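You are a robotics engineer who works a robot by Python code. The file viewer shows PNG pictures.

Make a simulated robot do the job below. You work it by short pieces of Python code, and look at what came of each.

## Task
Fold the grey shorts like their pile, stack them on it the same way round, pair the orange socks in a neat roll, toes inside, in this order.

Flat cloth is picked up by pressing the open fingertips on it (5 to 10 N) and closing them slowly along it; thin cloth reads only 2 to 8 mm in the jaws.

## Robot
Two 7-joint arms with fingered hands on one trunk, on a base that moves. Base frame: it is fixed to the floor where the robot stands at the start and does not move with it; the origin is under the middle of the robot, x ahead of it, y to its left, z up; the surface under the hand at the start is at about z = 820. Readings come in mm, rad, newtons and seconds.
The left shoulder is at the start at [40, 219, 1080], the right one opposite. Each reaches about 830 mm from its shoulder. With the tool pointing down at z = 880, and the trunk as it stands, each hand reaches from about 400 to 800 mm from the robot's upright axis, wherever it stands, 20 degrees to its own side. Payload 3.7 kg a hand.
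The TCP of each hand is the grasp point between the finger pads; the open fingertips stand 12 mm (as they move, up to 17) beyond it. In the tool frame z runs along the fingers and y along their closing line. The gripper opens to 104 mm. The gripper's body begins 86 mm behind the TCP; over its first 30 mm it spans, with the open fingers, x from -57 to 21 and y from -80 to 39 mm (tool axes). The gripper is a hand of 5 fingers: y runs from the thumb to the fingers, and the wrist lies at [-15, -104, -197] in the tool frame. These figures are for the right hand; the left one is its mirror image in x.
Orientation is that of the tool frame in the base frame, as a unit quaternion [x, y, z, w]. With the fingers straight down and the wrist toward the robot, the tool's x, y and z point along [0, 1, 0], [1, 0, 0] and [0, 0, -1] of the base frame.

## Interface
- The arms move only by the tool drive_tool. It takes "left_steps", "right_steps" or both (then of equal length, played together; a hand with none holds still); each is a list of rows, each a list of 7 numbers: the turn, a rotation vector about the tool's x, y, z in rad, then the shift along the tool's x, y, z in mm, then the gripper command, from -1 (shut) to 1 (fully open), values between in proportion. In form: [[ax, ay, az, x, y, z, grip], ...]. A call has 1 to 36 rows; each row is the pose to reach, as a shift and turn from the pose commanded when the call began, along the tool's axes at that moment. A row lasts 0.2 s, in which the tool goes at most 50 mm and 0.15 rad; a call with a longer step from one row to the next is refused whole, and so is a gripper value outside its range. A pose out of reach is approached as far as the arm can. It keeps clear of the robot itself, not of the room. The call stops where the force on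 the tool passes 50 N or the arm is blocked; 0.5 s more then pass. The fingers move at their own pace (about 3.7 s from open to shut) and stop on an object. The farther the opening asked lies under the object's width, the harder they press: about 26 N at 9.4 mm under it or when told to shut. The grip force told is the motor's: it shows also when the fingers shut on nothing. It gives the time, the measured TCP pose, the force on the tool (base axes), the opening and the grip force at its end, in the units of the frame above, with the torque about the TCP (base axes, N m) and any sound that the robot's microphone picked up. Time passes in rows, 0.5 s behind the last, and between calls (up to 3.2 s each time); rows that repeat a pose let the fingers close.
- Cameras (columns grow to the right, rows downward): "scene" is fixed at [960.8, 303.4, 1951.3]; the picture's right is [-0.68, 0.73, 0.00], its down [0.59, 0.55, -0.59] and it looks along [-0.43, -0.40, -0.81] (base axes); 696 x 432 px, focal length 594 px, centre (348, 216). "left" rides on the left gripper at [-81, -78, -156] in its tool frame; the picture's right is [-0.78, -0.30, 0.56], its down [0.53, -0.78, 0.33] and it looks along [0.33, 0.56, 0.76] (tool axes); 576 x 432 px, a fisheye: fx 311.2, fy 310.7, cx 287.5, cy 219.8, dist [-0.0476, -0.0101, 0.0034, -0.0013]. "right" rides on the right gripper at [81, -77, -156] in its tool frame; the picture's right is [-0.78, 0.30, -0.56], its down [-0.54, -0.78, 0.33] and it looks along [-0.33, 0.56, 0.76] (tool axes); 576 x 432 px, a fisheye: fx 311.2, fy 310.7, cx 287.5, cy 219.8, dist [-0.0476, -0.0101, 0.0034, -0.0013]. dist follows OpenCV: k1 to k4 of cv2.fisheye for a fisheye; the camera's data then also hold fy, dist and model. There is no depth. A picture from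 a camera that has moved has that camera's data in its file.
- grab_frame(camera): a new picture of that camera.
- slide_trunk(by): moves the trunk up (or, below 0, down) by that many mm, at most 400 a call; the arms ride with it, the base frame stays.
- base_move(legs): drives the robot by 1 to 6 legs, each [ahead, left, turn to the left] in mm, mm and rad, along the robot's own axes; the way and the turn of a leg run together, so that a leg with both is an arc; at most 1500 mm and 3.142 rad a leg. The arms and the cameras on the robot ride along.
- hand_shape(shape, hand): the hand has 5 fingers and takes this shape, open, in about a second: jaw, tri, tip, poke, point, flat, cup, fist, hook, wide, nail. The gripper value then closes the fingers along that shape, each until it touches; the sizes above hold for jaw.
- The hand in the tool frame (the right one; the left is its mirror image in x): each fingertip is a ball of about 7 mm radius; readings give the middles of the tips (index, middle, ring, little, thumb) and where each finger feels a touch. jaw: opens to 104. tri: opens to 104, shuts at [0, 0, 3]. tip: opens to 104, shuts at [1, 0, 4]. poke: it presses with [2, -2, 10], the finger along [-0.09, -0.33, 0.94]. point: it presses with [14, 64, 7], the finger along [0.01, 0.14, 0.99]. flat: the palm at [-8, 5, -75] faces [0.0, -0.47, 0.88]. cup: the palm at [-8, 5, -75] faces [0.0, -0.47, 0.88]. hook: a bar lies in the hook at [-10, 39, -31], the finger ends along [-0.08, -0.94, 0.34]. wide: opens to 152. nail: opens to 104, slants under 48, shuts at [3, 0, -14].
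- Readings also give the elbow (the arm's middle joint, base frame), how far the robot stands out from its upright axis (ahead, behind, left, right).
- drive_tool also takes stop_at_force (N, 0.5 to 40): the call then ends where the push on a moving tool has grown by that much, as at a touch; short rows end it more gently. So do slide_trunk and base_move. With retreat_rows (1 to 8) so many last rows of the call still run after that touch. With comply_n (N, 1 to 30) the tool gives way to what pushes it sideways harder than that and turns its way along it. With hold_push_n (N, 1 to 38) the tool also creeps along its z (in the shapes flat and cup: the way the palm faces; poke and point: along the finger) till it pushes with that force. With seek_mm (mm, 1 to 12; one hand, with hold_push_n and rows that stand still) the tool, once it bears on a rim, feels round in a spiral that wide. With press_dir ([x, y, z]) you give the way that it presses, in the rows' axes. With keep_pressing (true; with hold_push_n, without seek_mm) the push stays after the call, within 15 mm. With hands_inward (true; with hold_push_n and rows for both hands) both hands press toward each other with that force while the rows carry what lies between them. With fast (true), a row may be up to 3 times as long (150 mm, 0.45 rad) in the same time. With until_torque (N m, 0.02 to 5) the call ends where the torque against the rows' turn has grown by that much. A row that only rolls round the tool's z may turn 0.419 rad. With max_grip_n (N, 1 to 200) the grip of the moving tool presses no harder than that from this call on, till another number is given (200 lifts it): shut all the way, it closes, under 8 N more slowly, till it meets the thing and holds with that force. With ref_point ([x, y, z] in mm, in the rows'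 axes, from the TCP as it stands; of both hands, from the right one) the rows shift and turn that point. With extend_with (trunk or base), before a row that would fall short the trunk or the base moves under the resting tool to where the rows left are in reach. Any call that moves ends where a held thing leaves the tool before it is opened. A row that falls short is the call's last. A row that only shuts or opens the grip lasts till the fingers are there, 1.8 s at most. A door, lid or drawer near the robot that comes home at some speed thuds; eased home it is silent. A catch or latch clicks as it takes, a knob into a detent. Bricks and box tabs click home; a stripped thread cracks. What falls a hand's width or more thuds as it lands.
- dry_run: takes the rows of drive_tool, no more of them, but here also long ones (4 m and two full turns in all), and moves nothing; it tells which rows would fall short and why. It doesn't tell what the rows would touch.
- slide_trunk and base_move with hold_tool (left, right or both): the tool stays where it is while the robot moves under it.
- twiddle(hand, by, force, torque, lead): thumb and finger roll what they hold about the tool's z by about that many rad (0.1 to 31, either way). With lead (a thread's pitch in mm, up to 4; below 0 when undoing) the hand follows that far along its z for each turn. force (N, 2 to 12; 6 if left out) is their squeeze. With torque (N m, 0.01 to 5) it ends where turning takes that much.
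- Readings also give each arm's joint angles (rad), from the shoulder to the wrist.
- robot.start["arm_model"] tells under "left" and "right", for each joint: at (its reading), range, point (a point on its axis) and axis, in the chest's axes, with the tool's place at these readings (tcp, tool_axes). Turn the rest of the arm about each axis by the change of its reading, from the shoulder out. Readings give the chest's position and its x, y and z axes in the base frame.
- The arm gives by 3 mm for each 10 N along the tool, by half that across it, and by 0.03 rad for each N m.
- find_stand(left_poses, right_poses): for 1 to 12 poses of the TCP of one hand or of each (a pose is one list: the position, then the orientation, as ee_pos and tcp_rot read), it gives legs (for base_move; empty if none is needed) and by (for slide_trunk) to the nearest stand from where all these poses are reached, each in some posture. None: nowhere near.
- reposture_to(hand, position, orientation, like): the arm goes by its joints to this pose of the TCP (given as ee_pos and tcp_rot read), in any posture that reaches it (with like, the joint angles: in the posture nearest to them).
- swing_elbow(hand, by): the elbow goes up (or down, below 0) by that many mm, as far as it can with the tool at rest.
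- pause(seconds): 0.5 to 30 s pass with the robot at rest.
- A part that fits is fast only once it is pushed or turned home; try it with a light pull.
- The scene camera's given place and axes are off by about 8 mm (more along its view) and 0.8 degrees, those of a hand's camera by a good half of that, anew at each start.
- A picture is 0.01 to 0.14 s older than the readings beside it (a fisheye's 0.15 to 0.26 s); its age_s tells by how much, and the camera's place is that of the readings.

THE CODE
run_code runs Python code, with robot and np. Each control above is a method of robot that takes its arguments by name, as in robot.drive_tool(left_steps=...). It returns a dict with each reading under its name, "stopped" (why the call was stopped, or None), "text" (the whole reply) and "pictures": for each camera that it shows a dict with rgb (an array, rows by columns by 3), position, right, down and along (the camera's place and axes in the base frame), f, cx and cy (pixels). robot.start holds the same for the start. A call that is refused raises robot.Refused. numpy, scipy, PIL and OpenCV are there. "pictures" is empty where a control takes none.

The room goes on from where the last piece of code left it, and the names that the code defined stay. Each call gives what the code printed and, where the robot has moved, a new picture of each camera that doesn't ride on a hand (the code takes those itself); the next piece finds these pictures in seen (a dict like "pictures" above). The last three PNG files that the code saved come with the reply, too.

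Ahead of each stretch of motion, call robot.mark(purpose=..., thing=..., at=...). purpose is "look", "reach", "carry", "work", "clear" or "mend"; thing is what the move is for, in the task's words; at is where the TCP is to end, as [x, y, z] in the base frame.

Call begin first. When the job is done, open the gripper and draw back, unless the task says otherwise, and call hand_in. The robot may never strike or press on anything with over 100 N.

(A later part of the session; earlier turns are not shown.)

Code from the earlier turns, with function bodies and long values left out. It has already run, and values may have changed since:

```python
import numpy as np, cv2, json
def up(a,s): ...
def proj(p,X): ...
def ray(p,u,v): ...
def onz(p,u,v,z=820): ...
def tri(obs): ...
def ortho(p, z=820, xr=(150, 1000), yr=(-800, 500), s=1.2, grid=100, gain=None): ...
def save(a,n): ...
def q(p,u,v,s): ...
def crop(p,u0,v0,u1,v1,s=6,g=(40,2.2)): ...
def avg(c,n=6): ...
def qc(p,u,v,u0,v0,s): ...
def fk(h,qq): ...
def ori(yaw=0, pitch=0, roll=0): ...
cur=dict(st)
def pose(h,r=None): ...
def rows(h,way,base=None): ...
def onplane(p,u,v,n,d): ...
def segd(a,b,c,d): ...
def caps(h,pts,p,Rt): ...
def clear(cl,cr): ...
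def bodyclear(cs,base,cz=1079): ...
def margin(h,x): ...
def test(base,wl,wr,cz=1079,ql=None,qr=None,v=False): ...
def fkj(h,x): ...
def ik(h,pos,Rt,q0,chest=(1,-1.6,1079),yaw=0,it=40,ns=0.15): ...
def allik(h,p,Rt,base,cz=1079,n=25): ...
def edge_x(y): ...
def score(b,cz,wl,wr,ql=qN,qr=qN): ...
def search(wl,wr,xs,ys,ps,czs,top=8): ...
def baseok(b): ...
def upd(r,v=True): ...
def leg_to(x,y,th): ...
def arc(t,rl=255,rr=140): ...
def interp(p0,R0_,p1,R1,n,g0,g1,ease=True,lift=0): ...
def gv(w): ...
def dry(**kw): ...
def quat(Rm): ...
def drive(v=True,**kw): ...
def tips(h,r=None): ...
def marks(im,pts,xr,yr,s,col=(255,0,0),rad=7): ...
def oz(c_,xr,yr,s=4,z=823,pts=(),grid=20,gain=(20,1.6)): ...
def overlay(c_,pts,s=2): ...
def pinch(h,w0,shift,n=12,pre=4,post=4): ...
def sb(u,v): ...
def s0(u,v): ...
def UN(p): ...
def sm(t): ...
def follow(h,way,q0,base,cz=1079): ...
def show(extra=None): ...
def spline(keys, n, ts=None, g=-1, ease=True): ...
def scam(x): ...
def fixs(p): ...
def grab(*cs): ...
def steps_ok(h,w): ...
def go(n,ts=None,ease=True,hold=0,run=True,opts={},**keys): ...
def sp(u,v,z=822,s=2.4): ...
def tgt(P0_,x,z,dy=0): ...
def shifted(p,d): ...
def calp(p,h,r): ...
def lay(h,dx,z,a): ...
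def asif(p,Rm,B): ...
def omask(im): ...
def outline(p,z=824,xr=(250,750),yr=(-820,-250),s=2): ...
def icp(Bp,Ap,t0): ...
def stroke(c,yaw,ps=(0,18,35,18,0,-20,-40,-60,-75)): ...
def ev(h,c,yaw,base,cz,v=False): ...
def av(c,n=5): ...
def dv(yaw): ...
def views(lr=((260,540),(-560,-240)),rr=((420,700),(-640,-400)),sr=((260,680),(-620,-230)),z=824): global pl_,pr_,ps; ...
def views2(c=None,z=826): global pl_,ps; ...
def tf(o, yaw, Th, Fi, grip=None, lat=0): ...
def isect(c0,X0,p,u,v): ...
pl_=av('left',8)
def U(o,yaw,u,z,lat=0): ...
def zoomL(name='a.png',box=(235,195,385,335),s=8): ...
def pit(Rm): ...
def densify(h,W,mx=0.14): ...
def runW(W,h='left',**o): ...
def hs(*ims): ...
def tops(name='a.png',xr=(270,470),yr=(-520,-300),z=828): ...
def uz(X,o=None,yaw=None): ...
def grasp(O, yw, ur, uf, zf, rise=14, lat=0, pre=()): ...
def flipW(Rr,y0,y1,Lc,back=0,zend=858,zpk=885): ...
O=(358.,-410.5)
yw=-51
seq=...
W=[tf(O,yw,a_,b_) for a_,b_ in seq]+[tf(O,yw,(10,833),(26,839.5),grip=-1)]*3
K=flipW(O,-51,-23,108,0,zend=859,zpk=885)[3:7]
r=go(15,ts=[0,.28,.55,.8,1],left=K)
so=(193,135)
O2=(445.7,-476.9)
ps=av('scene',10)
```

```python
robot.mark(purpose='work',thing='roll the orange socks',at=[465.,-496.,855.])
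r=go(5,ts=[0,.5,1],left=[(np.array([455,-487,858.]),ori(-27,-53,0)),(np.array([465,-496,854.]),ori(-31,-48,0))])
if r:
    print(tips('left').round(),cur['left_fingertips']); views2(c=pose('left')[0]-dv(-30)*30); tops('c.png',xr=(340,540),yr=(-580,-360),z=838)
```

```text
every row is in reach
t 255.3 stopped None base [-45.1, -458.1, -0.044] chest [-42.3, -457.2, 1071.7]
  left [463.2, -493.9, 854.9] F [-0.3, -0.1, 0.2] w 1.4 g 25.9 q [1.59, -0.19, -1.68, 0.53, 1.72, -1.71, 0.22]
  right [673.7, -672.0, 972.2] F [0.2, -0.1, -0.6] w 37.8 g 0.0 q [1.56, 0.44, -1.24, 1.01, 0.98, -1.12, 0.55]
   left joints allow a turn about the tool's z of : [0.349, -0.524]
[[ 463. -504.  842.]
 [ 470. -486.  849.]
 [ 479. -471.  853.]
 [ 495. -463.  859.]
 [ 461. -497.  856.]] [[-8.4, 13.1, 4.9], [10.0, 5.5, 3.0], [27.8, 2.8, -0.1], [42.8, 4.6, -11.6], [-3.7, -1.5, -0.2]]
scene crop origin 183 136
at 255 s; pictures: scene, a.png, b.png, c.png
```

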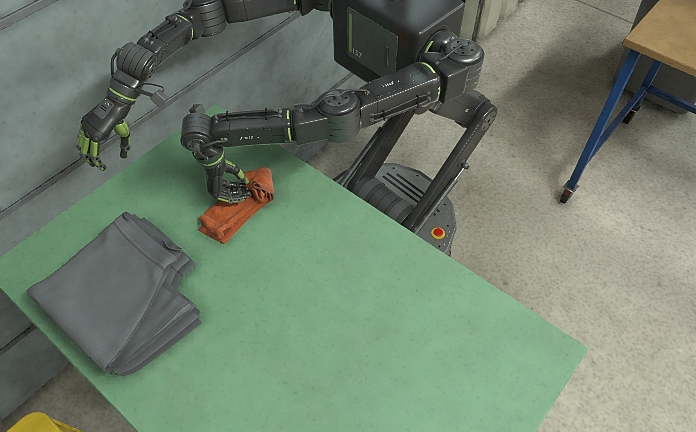

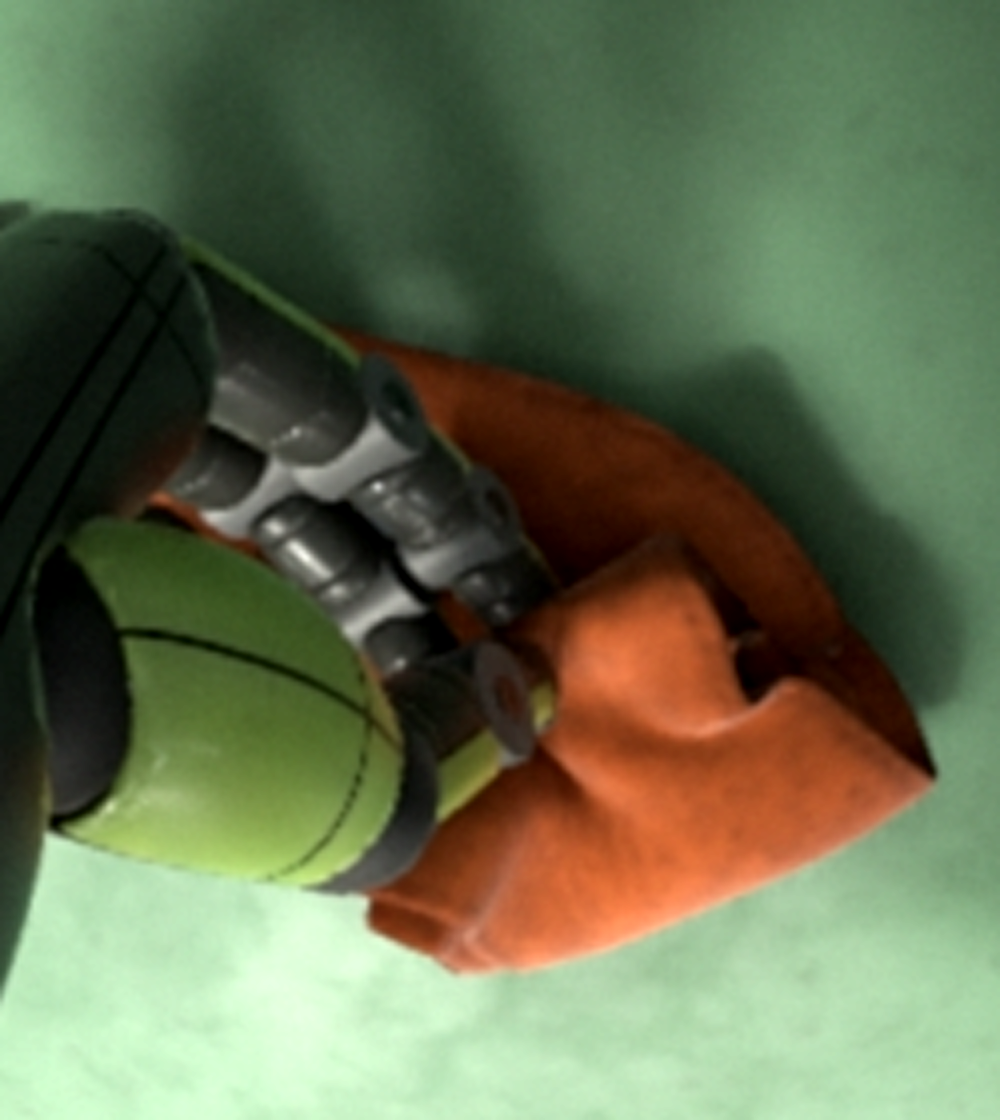

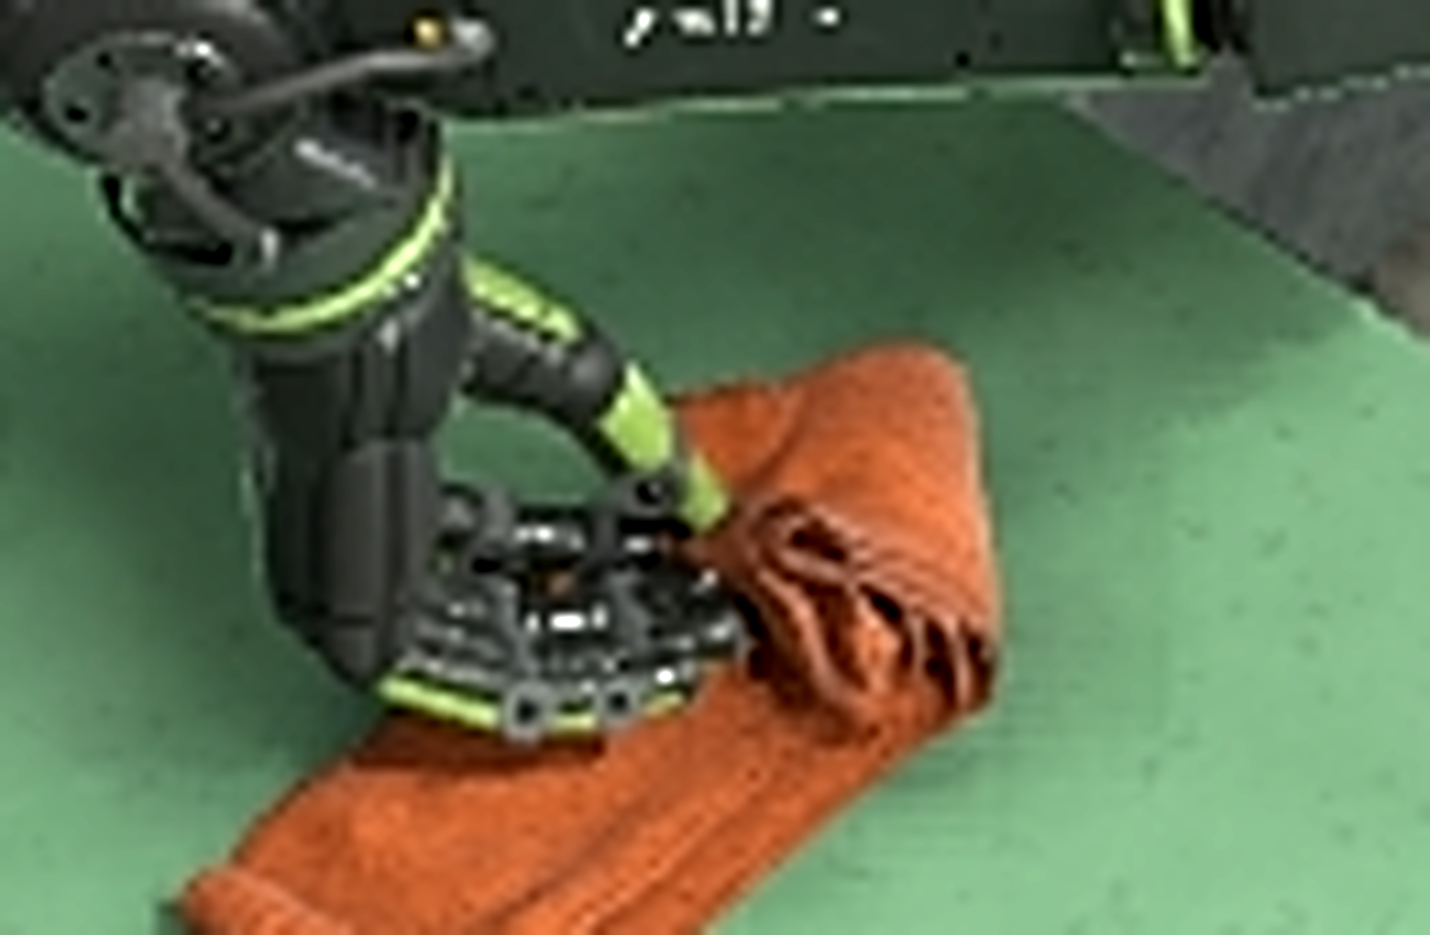

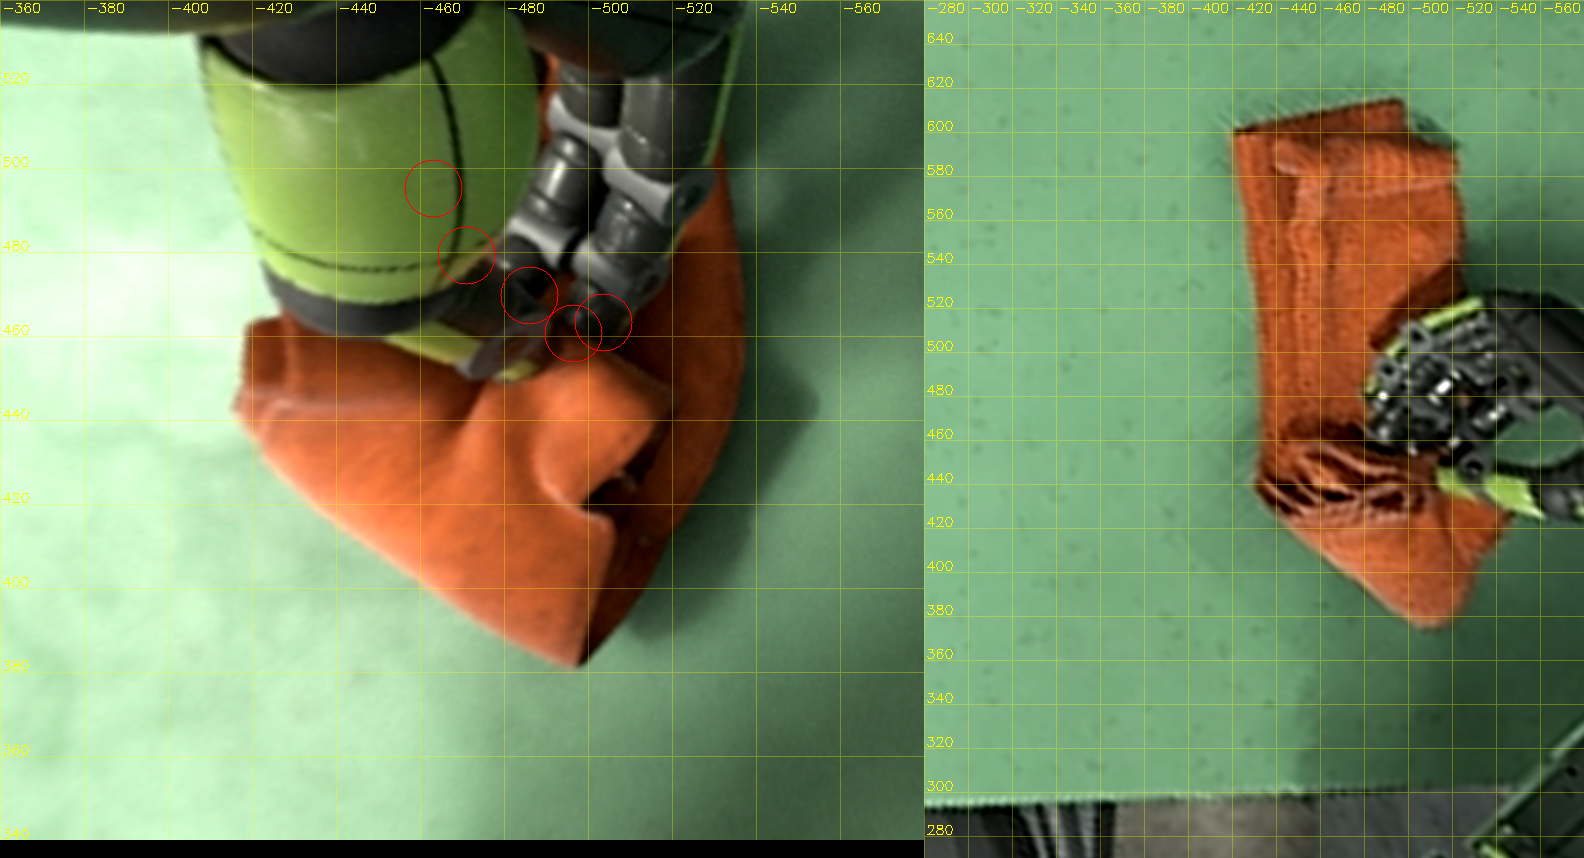

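```python
O=(463.,-494.); yw=-33
seq=[((-1,858),(10,843)),((0,858),(17,841)),((2,858),(25,840)),((3,858),(34,841)),((3,860),(42,845)),((0,868),(46,855)),((-6,880),(46,868))]
W=[tf(O,yw,a_,b_) for a_,b_ in seq]
robot.mark(purpose='work',thing='roll the orange socks',at=W[-1][0].tolist())
r=runW(W)
if r:
    print(tips('left').round(),cur['left_fingertips']); views2(c=(440,-480)); tops('c.png',xr=(340,540),yr=(-580,-360),z=838)
```

```text
left hand would fall short: row 1 (row 1: joint 2 at its end (1 is at the shoulder); short by 4.0 mm and 0.035 rad; another posture of the arm reaches the last pose; with extend_with the robot looks for a place from which the rows are in reach)
9 rows
NOT RUN
at 255 s; pictures: scene
```

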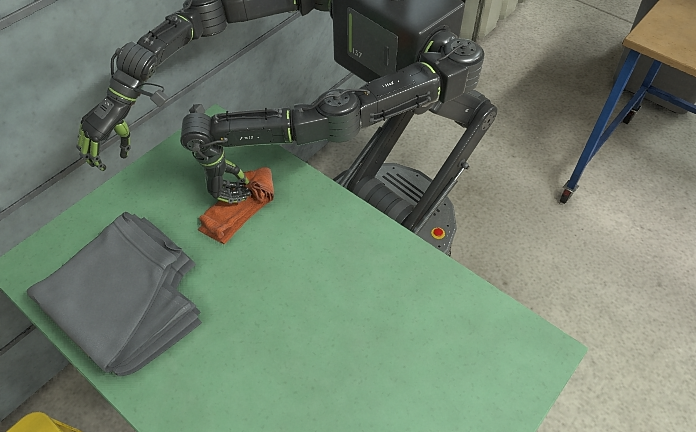

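```python
seq=[((-3,857),(11,844)),((-1,857),(18,842)),((1,858),(26,841)),((3,858),(34,841)),((3,860),(42,845)),((0,868),(46,855)),((-6,880),(46,868))]
W=[tf(O,yw,a_,b_) for a_,b_ in seq]
r=runW(W)
if r:
    print(tips('left').round(),cur['left_fingertips']); views2(c=(440,-480)); tops('c.png',xr=(340,540),yr=(-580,-360),z=838)
```

```text
every row is in reach
7 rows
t 257.7 stopped None base [-45.1, -458.1, -0.044] chest [-42.7, -456.8, 1072.0]
  left [480.5, -506.2, 877.6] F [-0.1, 0.0, -0.2] w 38.3 g 0.1 q [1.69, 0.26, -1.67, 1.44, 1.41, -1.18, 0.71]
  right [673.7, -671.7, 972.2] F [0.3, 0.2, -0.4] w 37.8 g 0.0 q [1.56, 0.44, -1.24, 1.01, 0.98, -1.12, 0.55]
   left joints allow a turn about the tool's z of : [1.396, -1.745]
[[ 499. -524.  868.]
 [ 508. -511.  868.]
 [ 517. -498.  872.]
 [ 529. -487.  883.]
 [ 457. -492.  880.]] [[-5.0, 27.1, 3.7], [11.0, 27.4, 3.8], [26.7, 27.4, 0.3], [42.6, 28.0, -12.1], [-0.3, -27.2, 3.2]]
scene crop origin 182 136
at 258 s; pictures: scene, a.png, b.png, c.png
```

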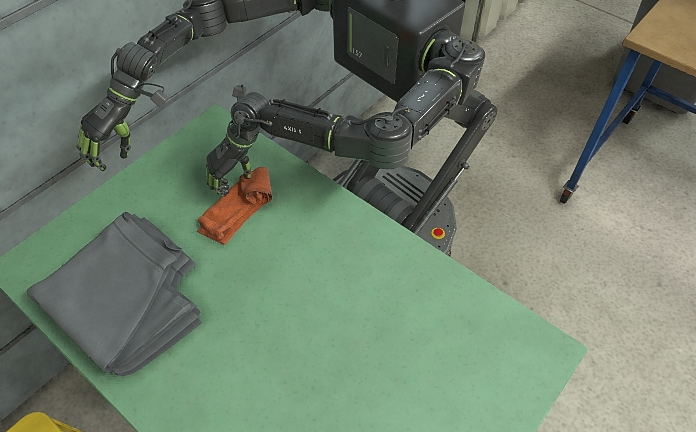

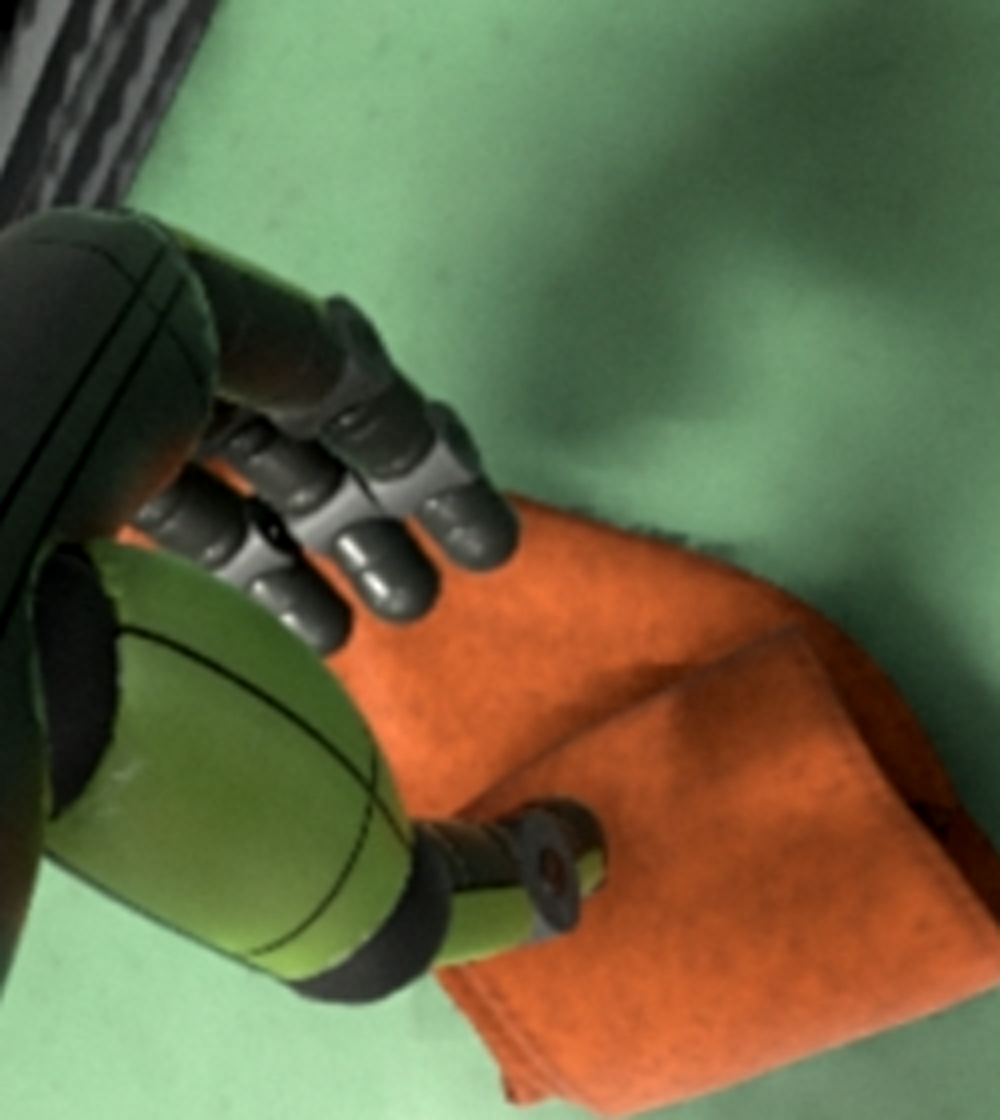

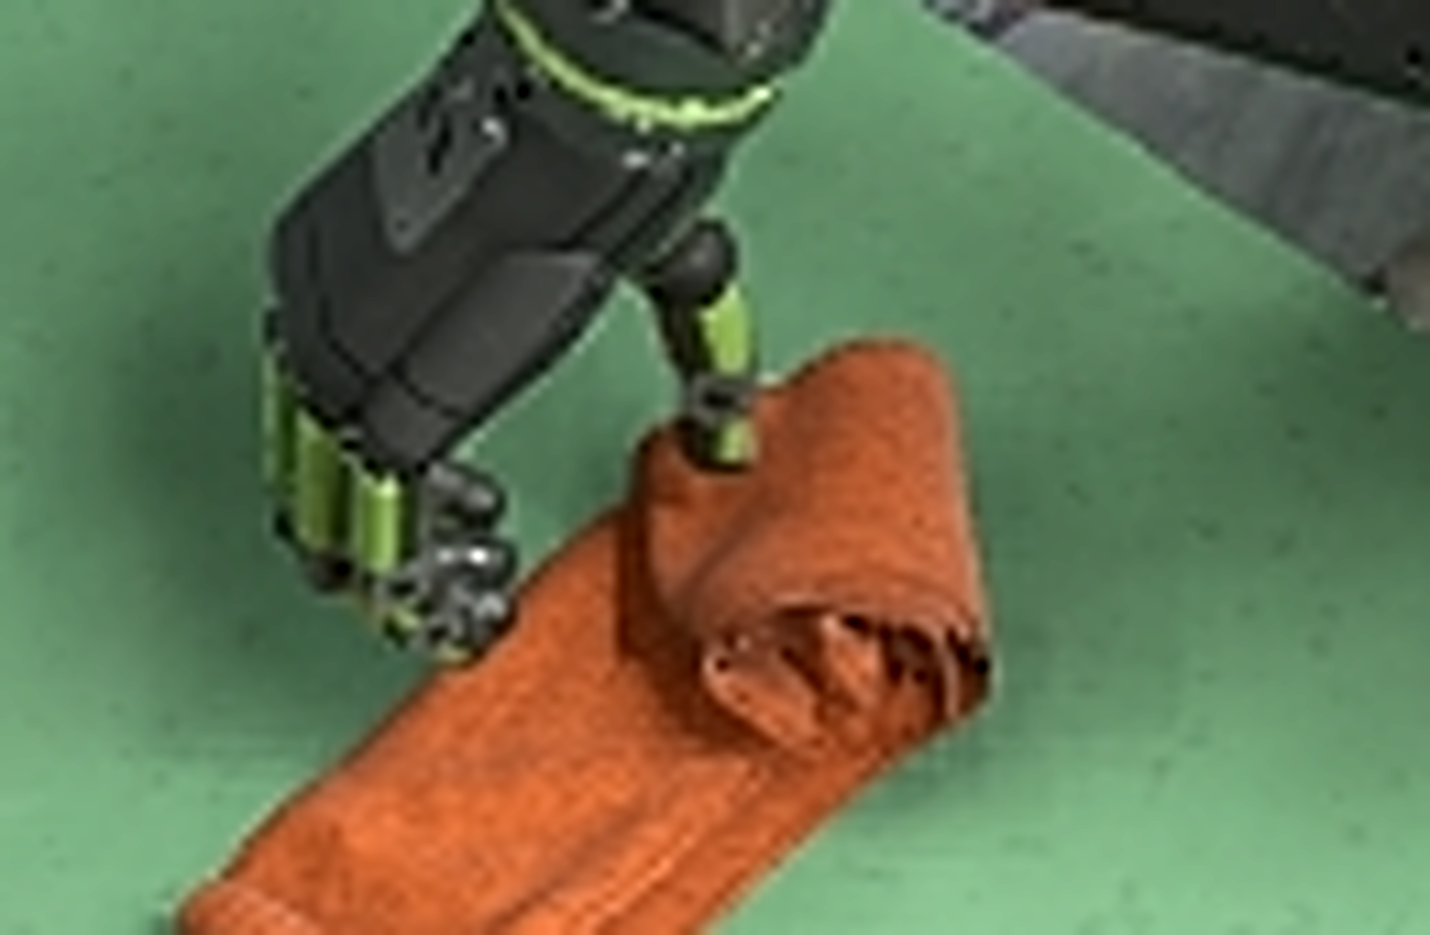

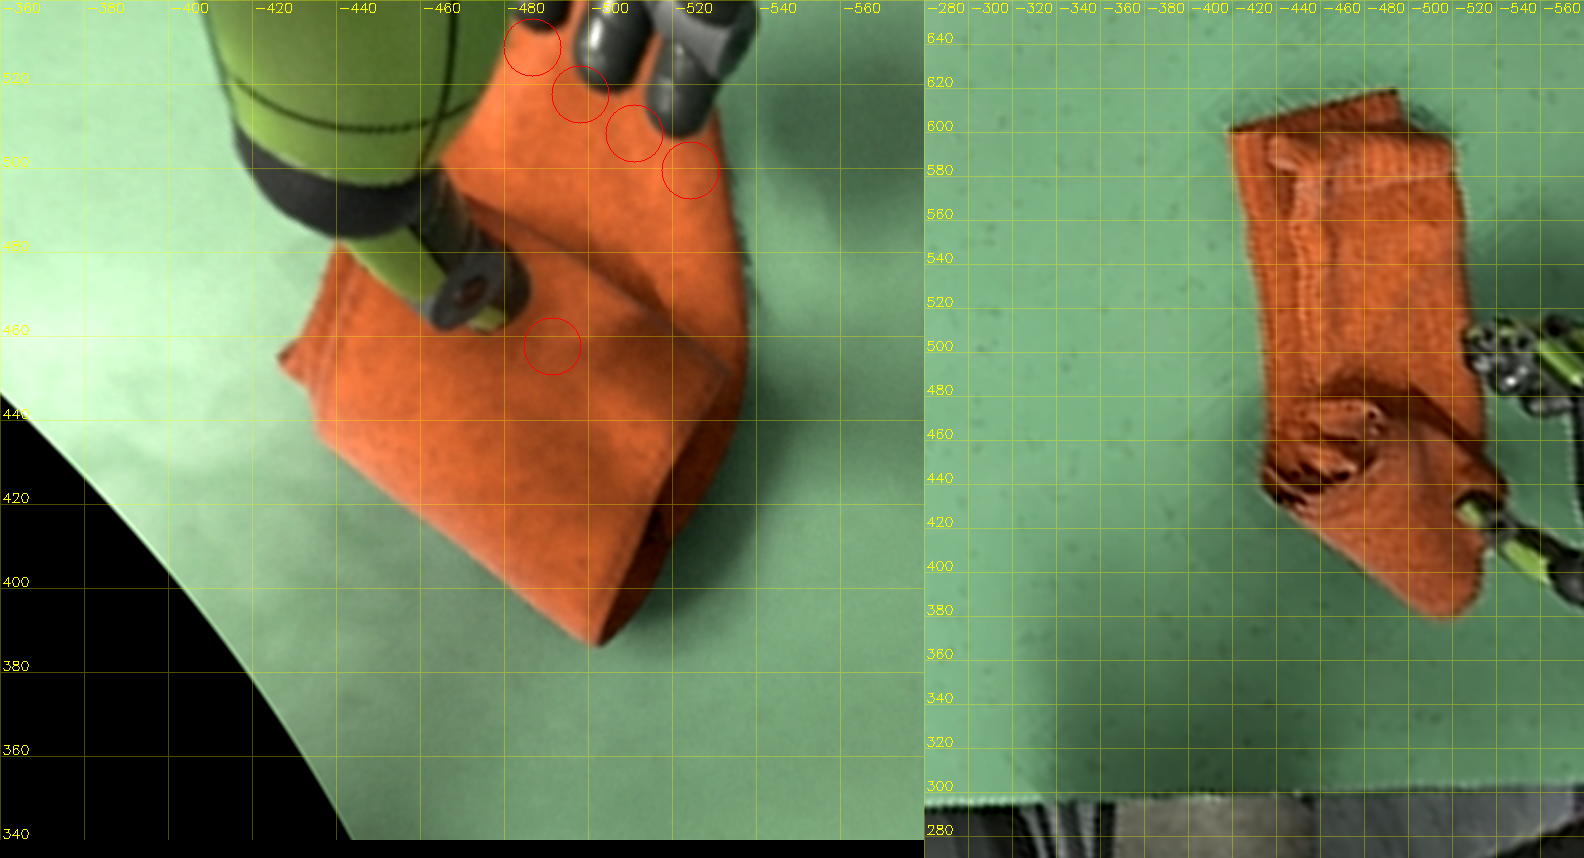

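```python
so=(182,136)
save(crop(pl_,240,200,460,410,5,g=(10,1.5)),'a.png')
for nm,l,s_ in (('FO',(803,625),(645,440)),('RI',(605,1112),(990,665)),('core tip',(510,1100),(815,750))):
    X,e=tri([qc(pl_,*l,170,100,4),qc(ps,*s_,*so,11)]); print(nm,X.round(1),np.round(e,1))
print('FI',[onz(*qc(ps,705,665,*so,11),z=z).round() for z in (835,845,855)])
save(oz(ps,(360,660),(-580,-380),s=4,z=824,gain=(20,1.3)),'b.png')
save(up(pl_['rgb'],2),'c.png')
```

```text
FO [ 448.1 -533.3  842.1] [1.6 1.6]
RI [ 437.1 -434.2  834.8] [1. 1.]
core tip [ 466.7 -435.1  839.8] [14.5 14.5]
FI [array([ 478., -480.,  835.]), array([ 482., -473.,  845.]), array([ 486., -466.,  855.])]
at 258 s; pictures: a.png, b.png, c.png
```

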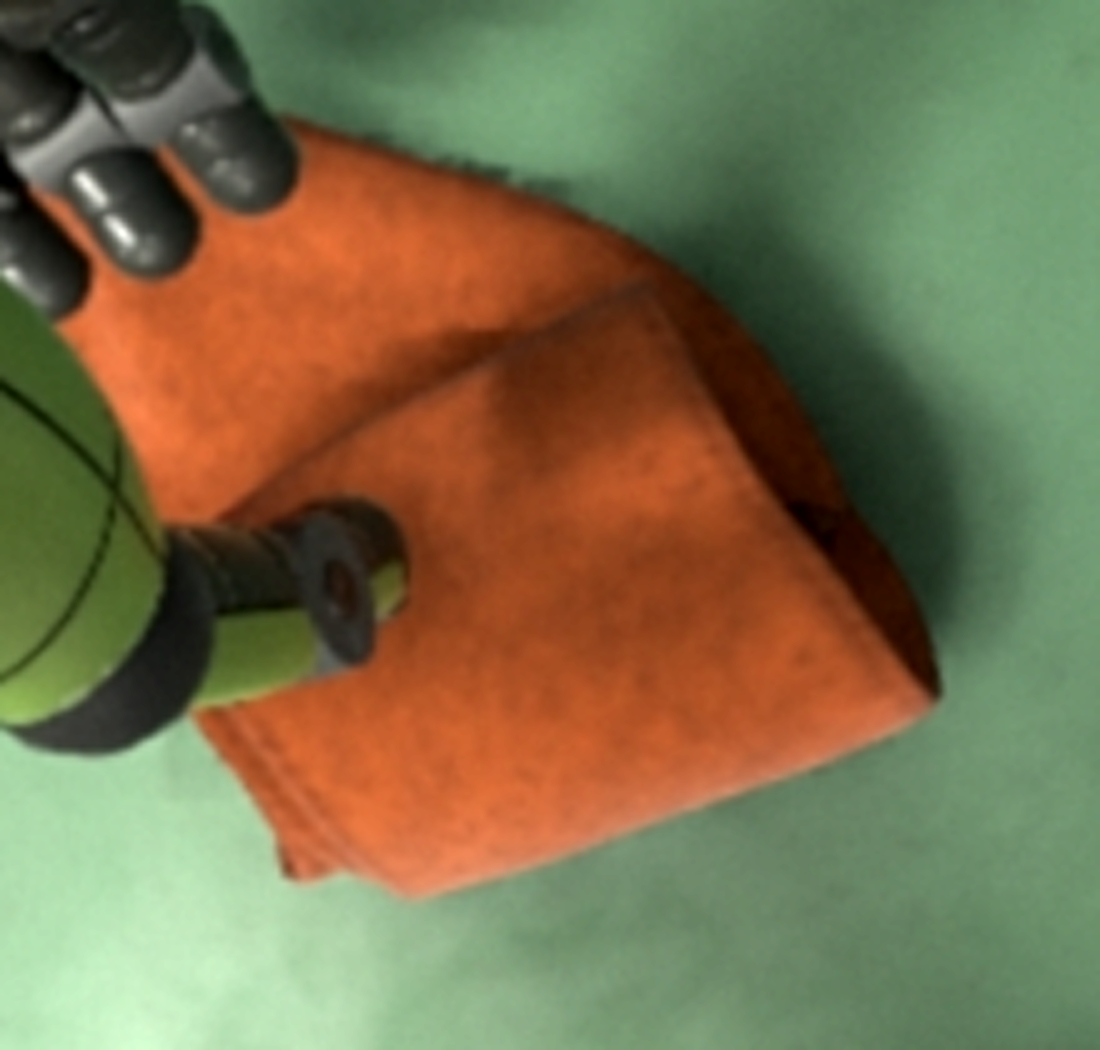

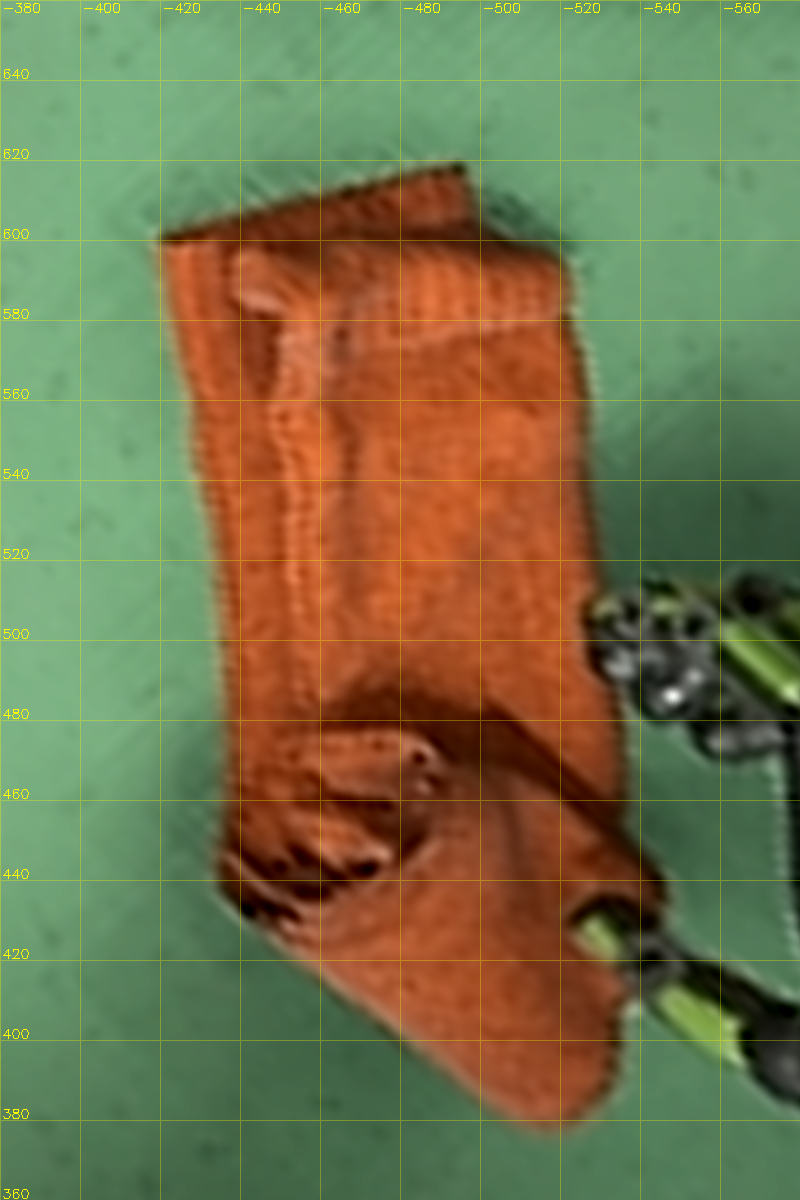

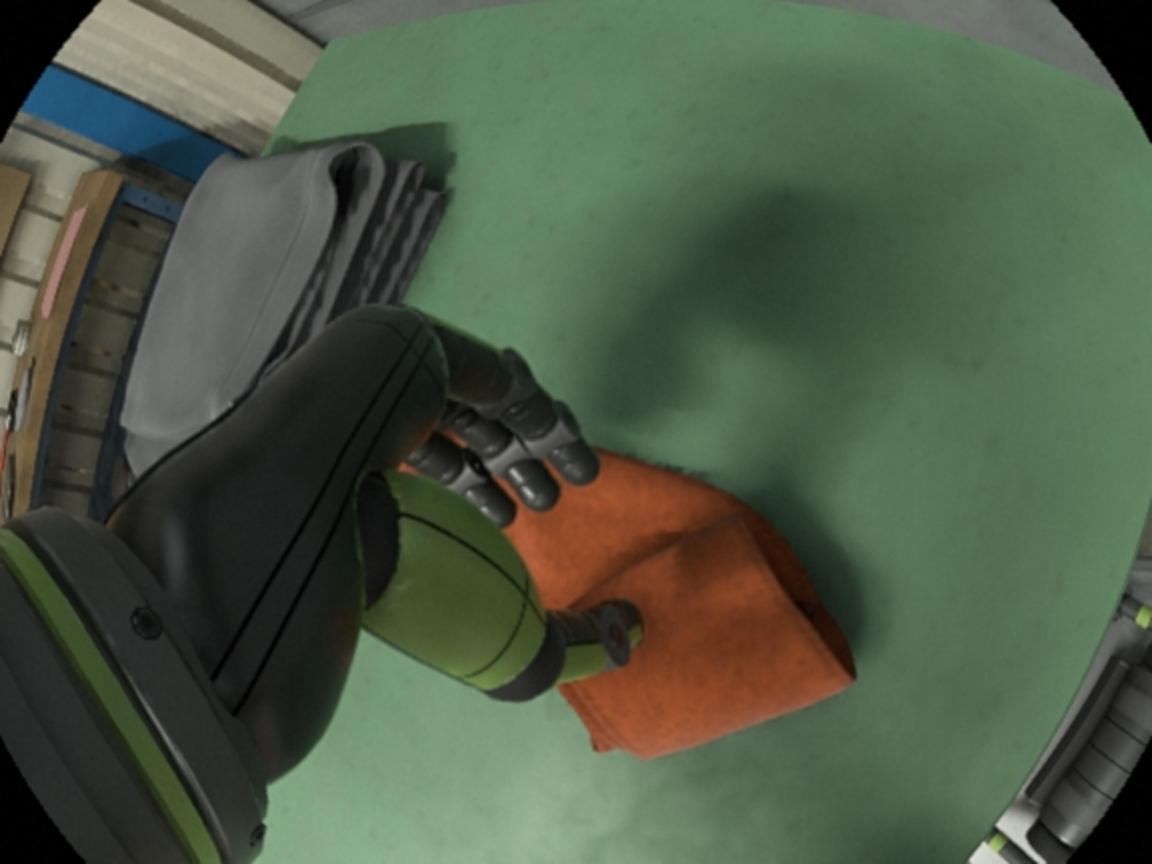

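```python
qL=np.array(cur['left_joint angles'])
O=(439.,-484.); yw=-33
FL=[tf(O,yw,(-44,870),(44,880)),tf(O,yw,(-42,832),(42,853)),tf(O,yw,(-31,835),(14,848))]
O3=(462.,-476.)
FL+=[tf(O3,0,(-31,845),(14,858)),tf(O3,3,(-5,865),(35,850)),tf(O3,7,(25,880),(52,845)),tf(O3,7,(70,875),(110,850)),tf(O3,7,(90,865),(135,860))]
FL+=flipW((432,-478),0,7,150,60)[1:]
res=[]
for bx in(-45,-15,15,45):
    for by in(-458,-420):
        for th in(-0.2,-0.044):
            for cz in(1072,):
                F=follow('left',FL[:1]*2+FL,qL,(bx,by,th),cz)[2:]
                e=[x[1]+300*x[2] for x in F]; m=[margin('left',x[0]) for x in F]
                res.append((round(max(e),1),round(min(m),2),round(min(bodyclear(x[4],(bx,by,th),cz) for x in F)),bx,by,th,cz,int(np.argmin(m)),int(np.argmax(e)),round(min(x[0][3] for x in F),2)))
res.sort(key=lambda r_:(r_[0]>3,-r_[1],r_[0]))
for r_ in res[:16]: print([float(x) for x in r_])
```

```text
[0.0, 0.25, 122.0, -15.0, -420.0, -0.2, 1072.0, 8.0, 13.0, 0.36]
[0.0, 0.21, 89.0, 15.0, -458.0, -0.044, 1072.0, 2.0, 13.0, 0.51]
[0.0, 0.18, 115.0, -15.0, -458.0, -0.2, 1072.0, 2.0, 13.0, 0.61]
[0.0, 0.17, 61.0, 45.0, -420.0, -0.044, 1072.0, 8.0, 13.0, 0.7]
[0.0, 0.16, 93.0, 15.0, -420.0, -0.2, 1072.0, 8.0, 13.0, 0.78]
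[0.0, 0.12, 59.0, 45.0, -458.0, -0.044, 1072.0, 2.0, 13.0, 0.85]
[0.0, 0.09, 85.0, 15.0, -458.0, -0.2, 1072.0, 2.0, 13.0, 0.91]
[0.0, 0.09, 63.0, 45.0, -420.0, -0.2, 1072.0, 8.0, 13.0, 1.02]
[57.9, 0.25, 121.0, -15.0, -420.0, -0.044, 1072.0, 5.0, 13.0, 0.47]
[76.6, 0.15, 151.0, -45.0, -420.0, -0.044, 1072.0, 12.0, 13.0, 0.21]
[125.3, 0.1, 149.0, -45.0, -458.0, -0.044, 1072.0, 5.0, 13.0, 0.13]
[3.7, 0.09, 91.0, 15.0, -420.0, -0.044, 1072.0, 13.0, 13.0, 0.13]
[5.6, 0.02, 56.0, 45.0, -458.0, -0.2, 1072.0, 2.0, 2.0, 1.13]
[97.2, 0.02, 152.0, -45.0, -420.0, -0.2, 1072.0, 13.0, 13.0, 0.05]
[105.4, 0.02, 119.0, -15.0, -458.0, -0.044, 1072.0, 13.0, 14.0, 0.05]
[113.8, 0.02, 144.0, -45.0, -458.0, -0.2, 1072.0, 13.0, 14.0, 0.05]
at 258 s; pictures: none, as the robot has not moved
```

```python
robot.mark(purpose='reach',thing='sock roll',at=U(O,yw,-8,846,-3).tolist())
r=upd(robot.base_move(legs=[leg_to(15,-458,-0.044)],hold_tool='left'))
seq=[((-5,885),(62,878)),((-32,878),(50,880)),((-45,860),(45,868)),((-44,842),(43,856)),((-41,833),(41,850)),((-37,833),(34,849)),((-34,833.5),(26,848)),((-31,834),(19,847.5)),((-30,834.5),(13,847)),((-30,834.5),(13,847))]
W=[tf(O,yw,a_,b_,lat=-3*min(1,i/2)) for i,(a_,b_) in enumerate(seq)]
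r=runW(W)
if r:
    print([uz(t) for t in tips('left')],cur['left_fingertips']); views2(c=(440,-480)); tops('c.png',xr=(340,540),yr=(-580,-360),z=838)
```

```text
t 259.7 stopped None base [11.4, -455.9, -0.042] chest [15.2, -456.7, 1071.4]
  left [478.3, -505.5, 878.3] F [0.2, 0.0, 0.0] w 38.3 g 0.0 q [1.73, 0.31, -1.69, 1.7, 1.36, -1.21, 0.93]
  right [730.9, -672.1, 973.2] F [-0.1, 0.0, -0.6] w 37.8 g 0.0 q [1.56, 0.44, -1.24, 1.01, 0.98, -1.12, 0.55]
every row is in reach
19 rows
t 263.9 stopped None base [11.3, -455.9, -0.042] chest [15.1, -456.0, 1072.1]
  left [429.9, -481.5, 844.0] F [-0.1, 0.0, 0.0] w 24.8 g 3.2 q [1.51, 0.57, -1.79, 2.29, 0.4, -1.19, 1.49]
  right [731.9, -671.5, 972.9] F [0.0, 0.1, -0.7] w 37.8 g 0.1 q [1.56, 0.43, -1.24, 1.0, 0.98, -1.12, 0.55]
   left joints allow a turn about the tool's z of : [1.047, -1.571]
[array([  7.9,  -9. , 846.6]), array([ 11.3,   8.2, 847.6]), array([  6.6,  24.7, 849. ]), array([  5.3,  38.2, 860.8]), array([-19.3,  -3. , 839.4])] [[-6.1, 16.9, 2.6], [11.1, 20.4, 2.7], [27.6, 16.4, 0.0], [41.1, 18.7, -11.7], [-0.1, -11.2, 1.3]]
scene crop origin 182 136
at 264 s; pictures: scene, a.png, b.png, c.png
```

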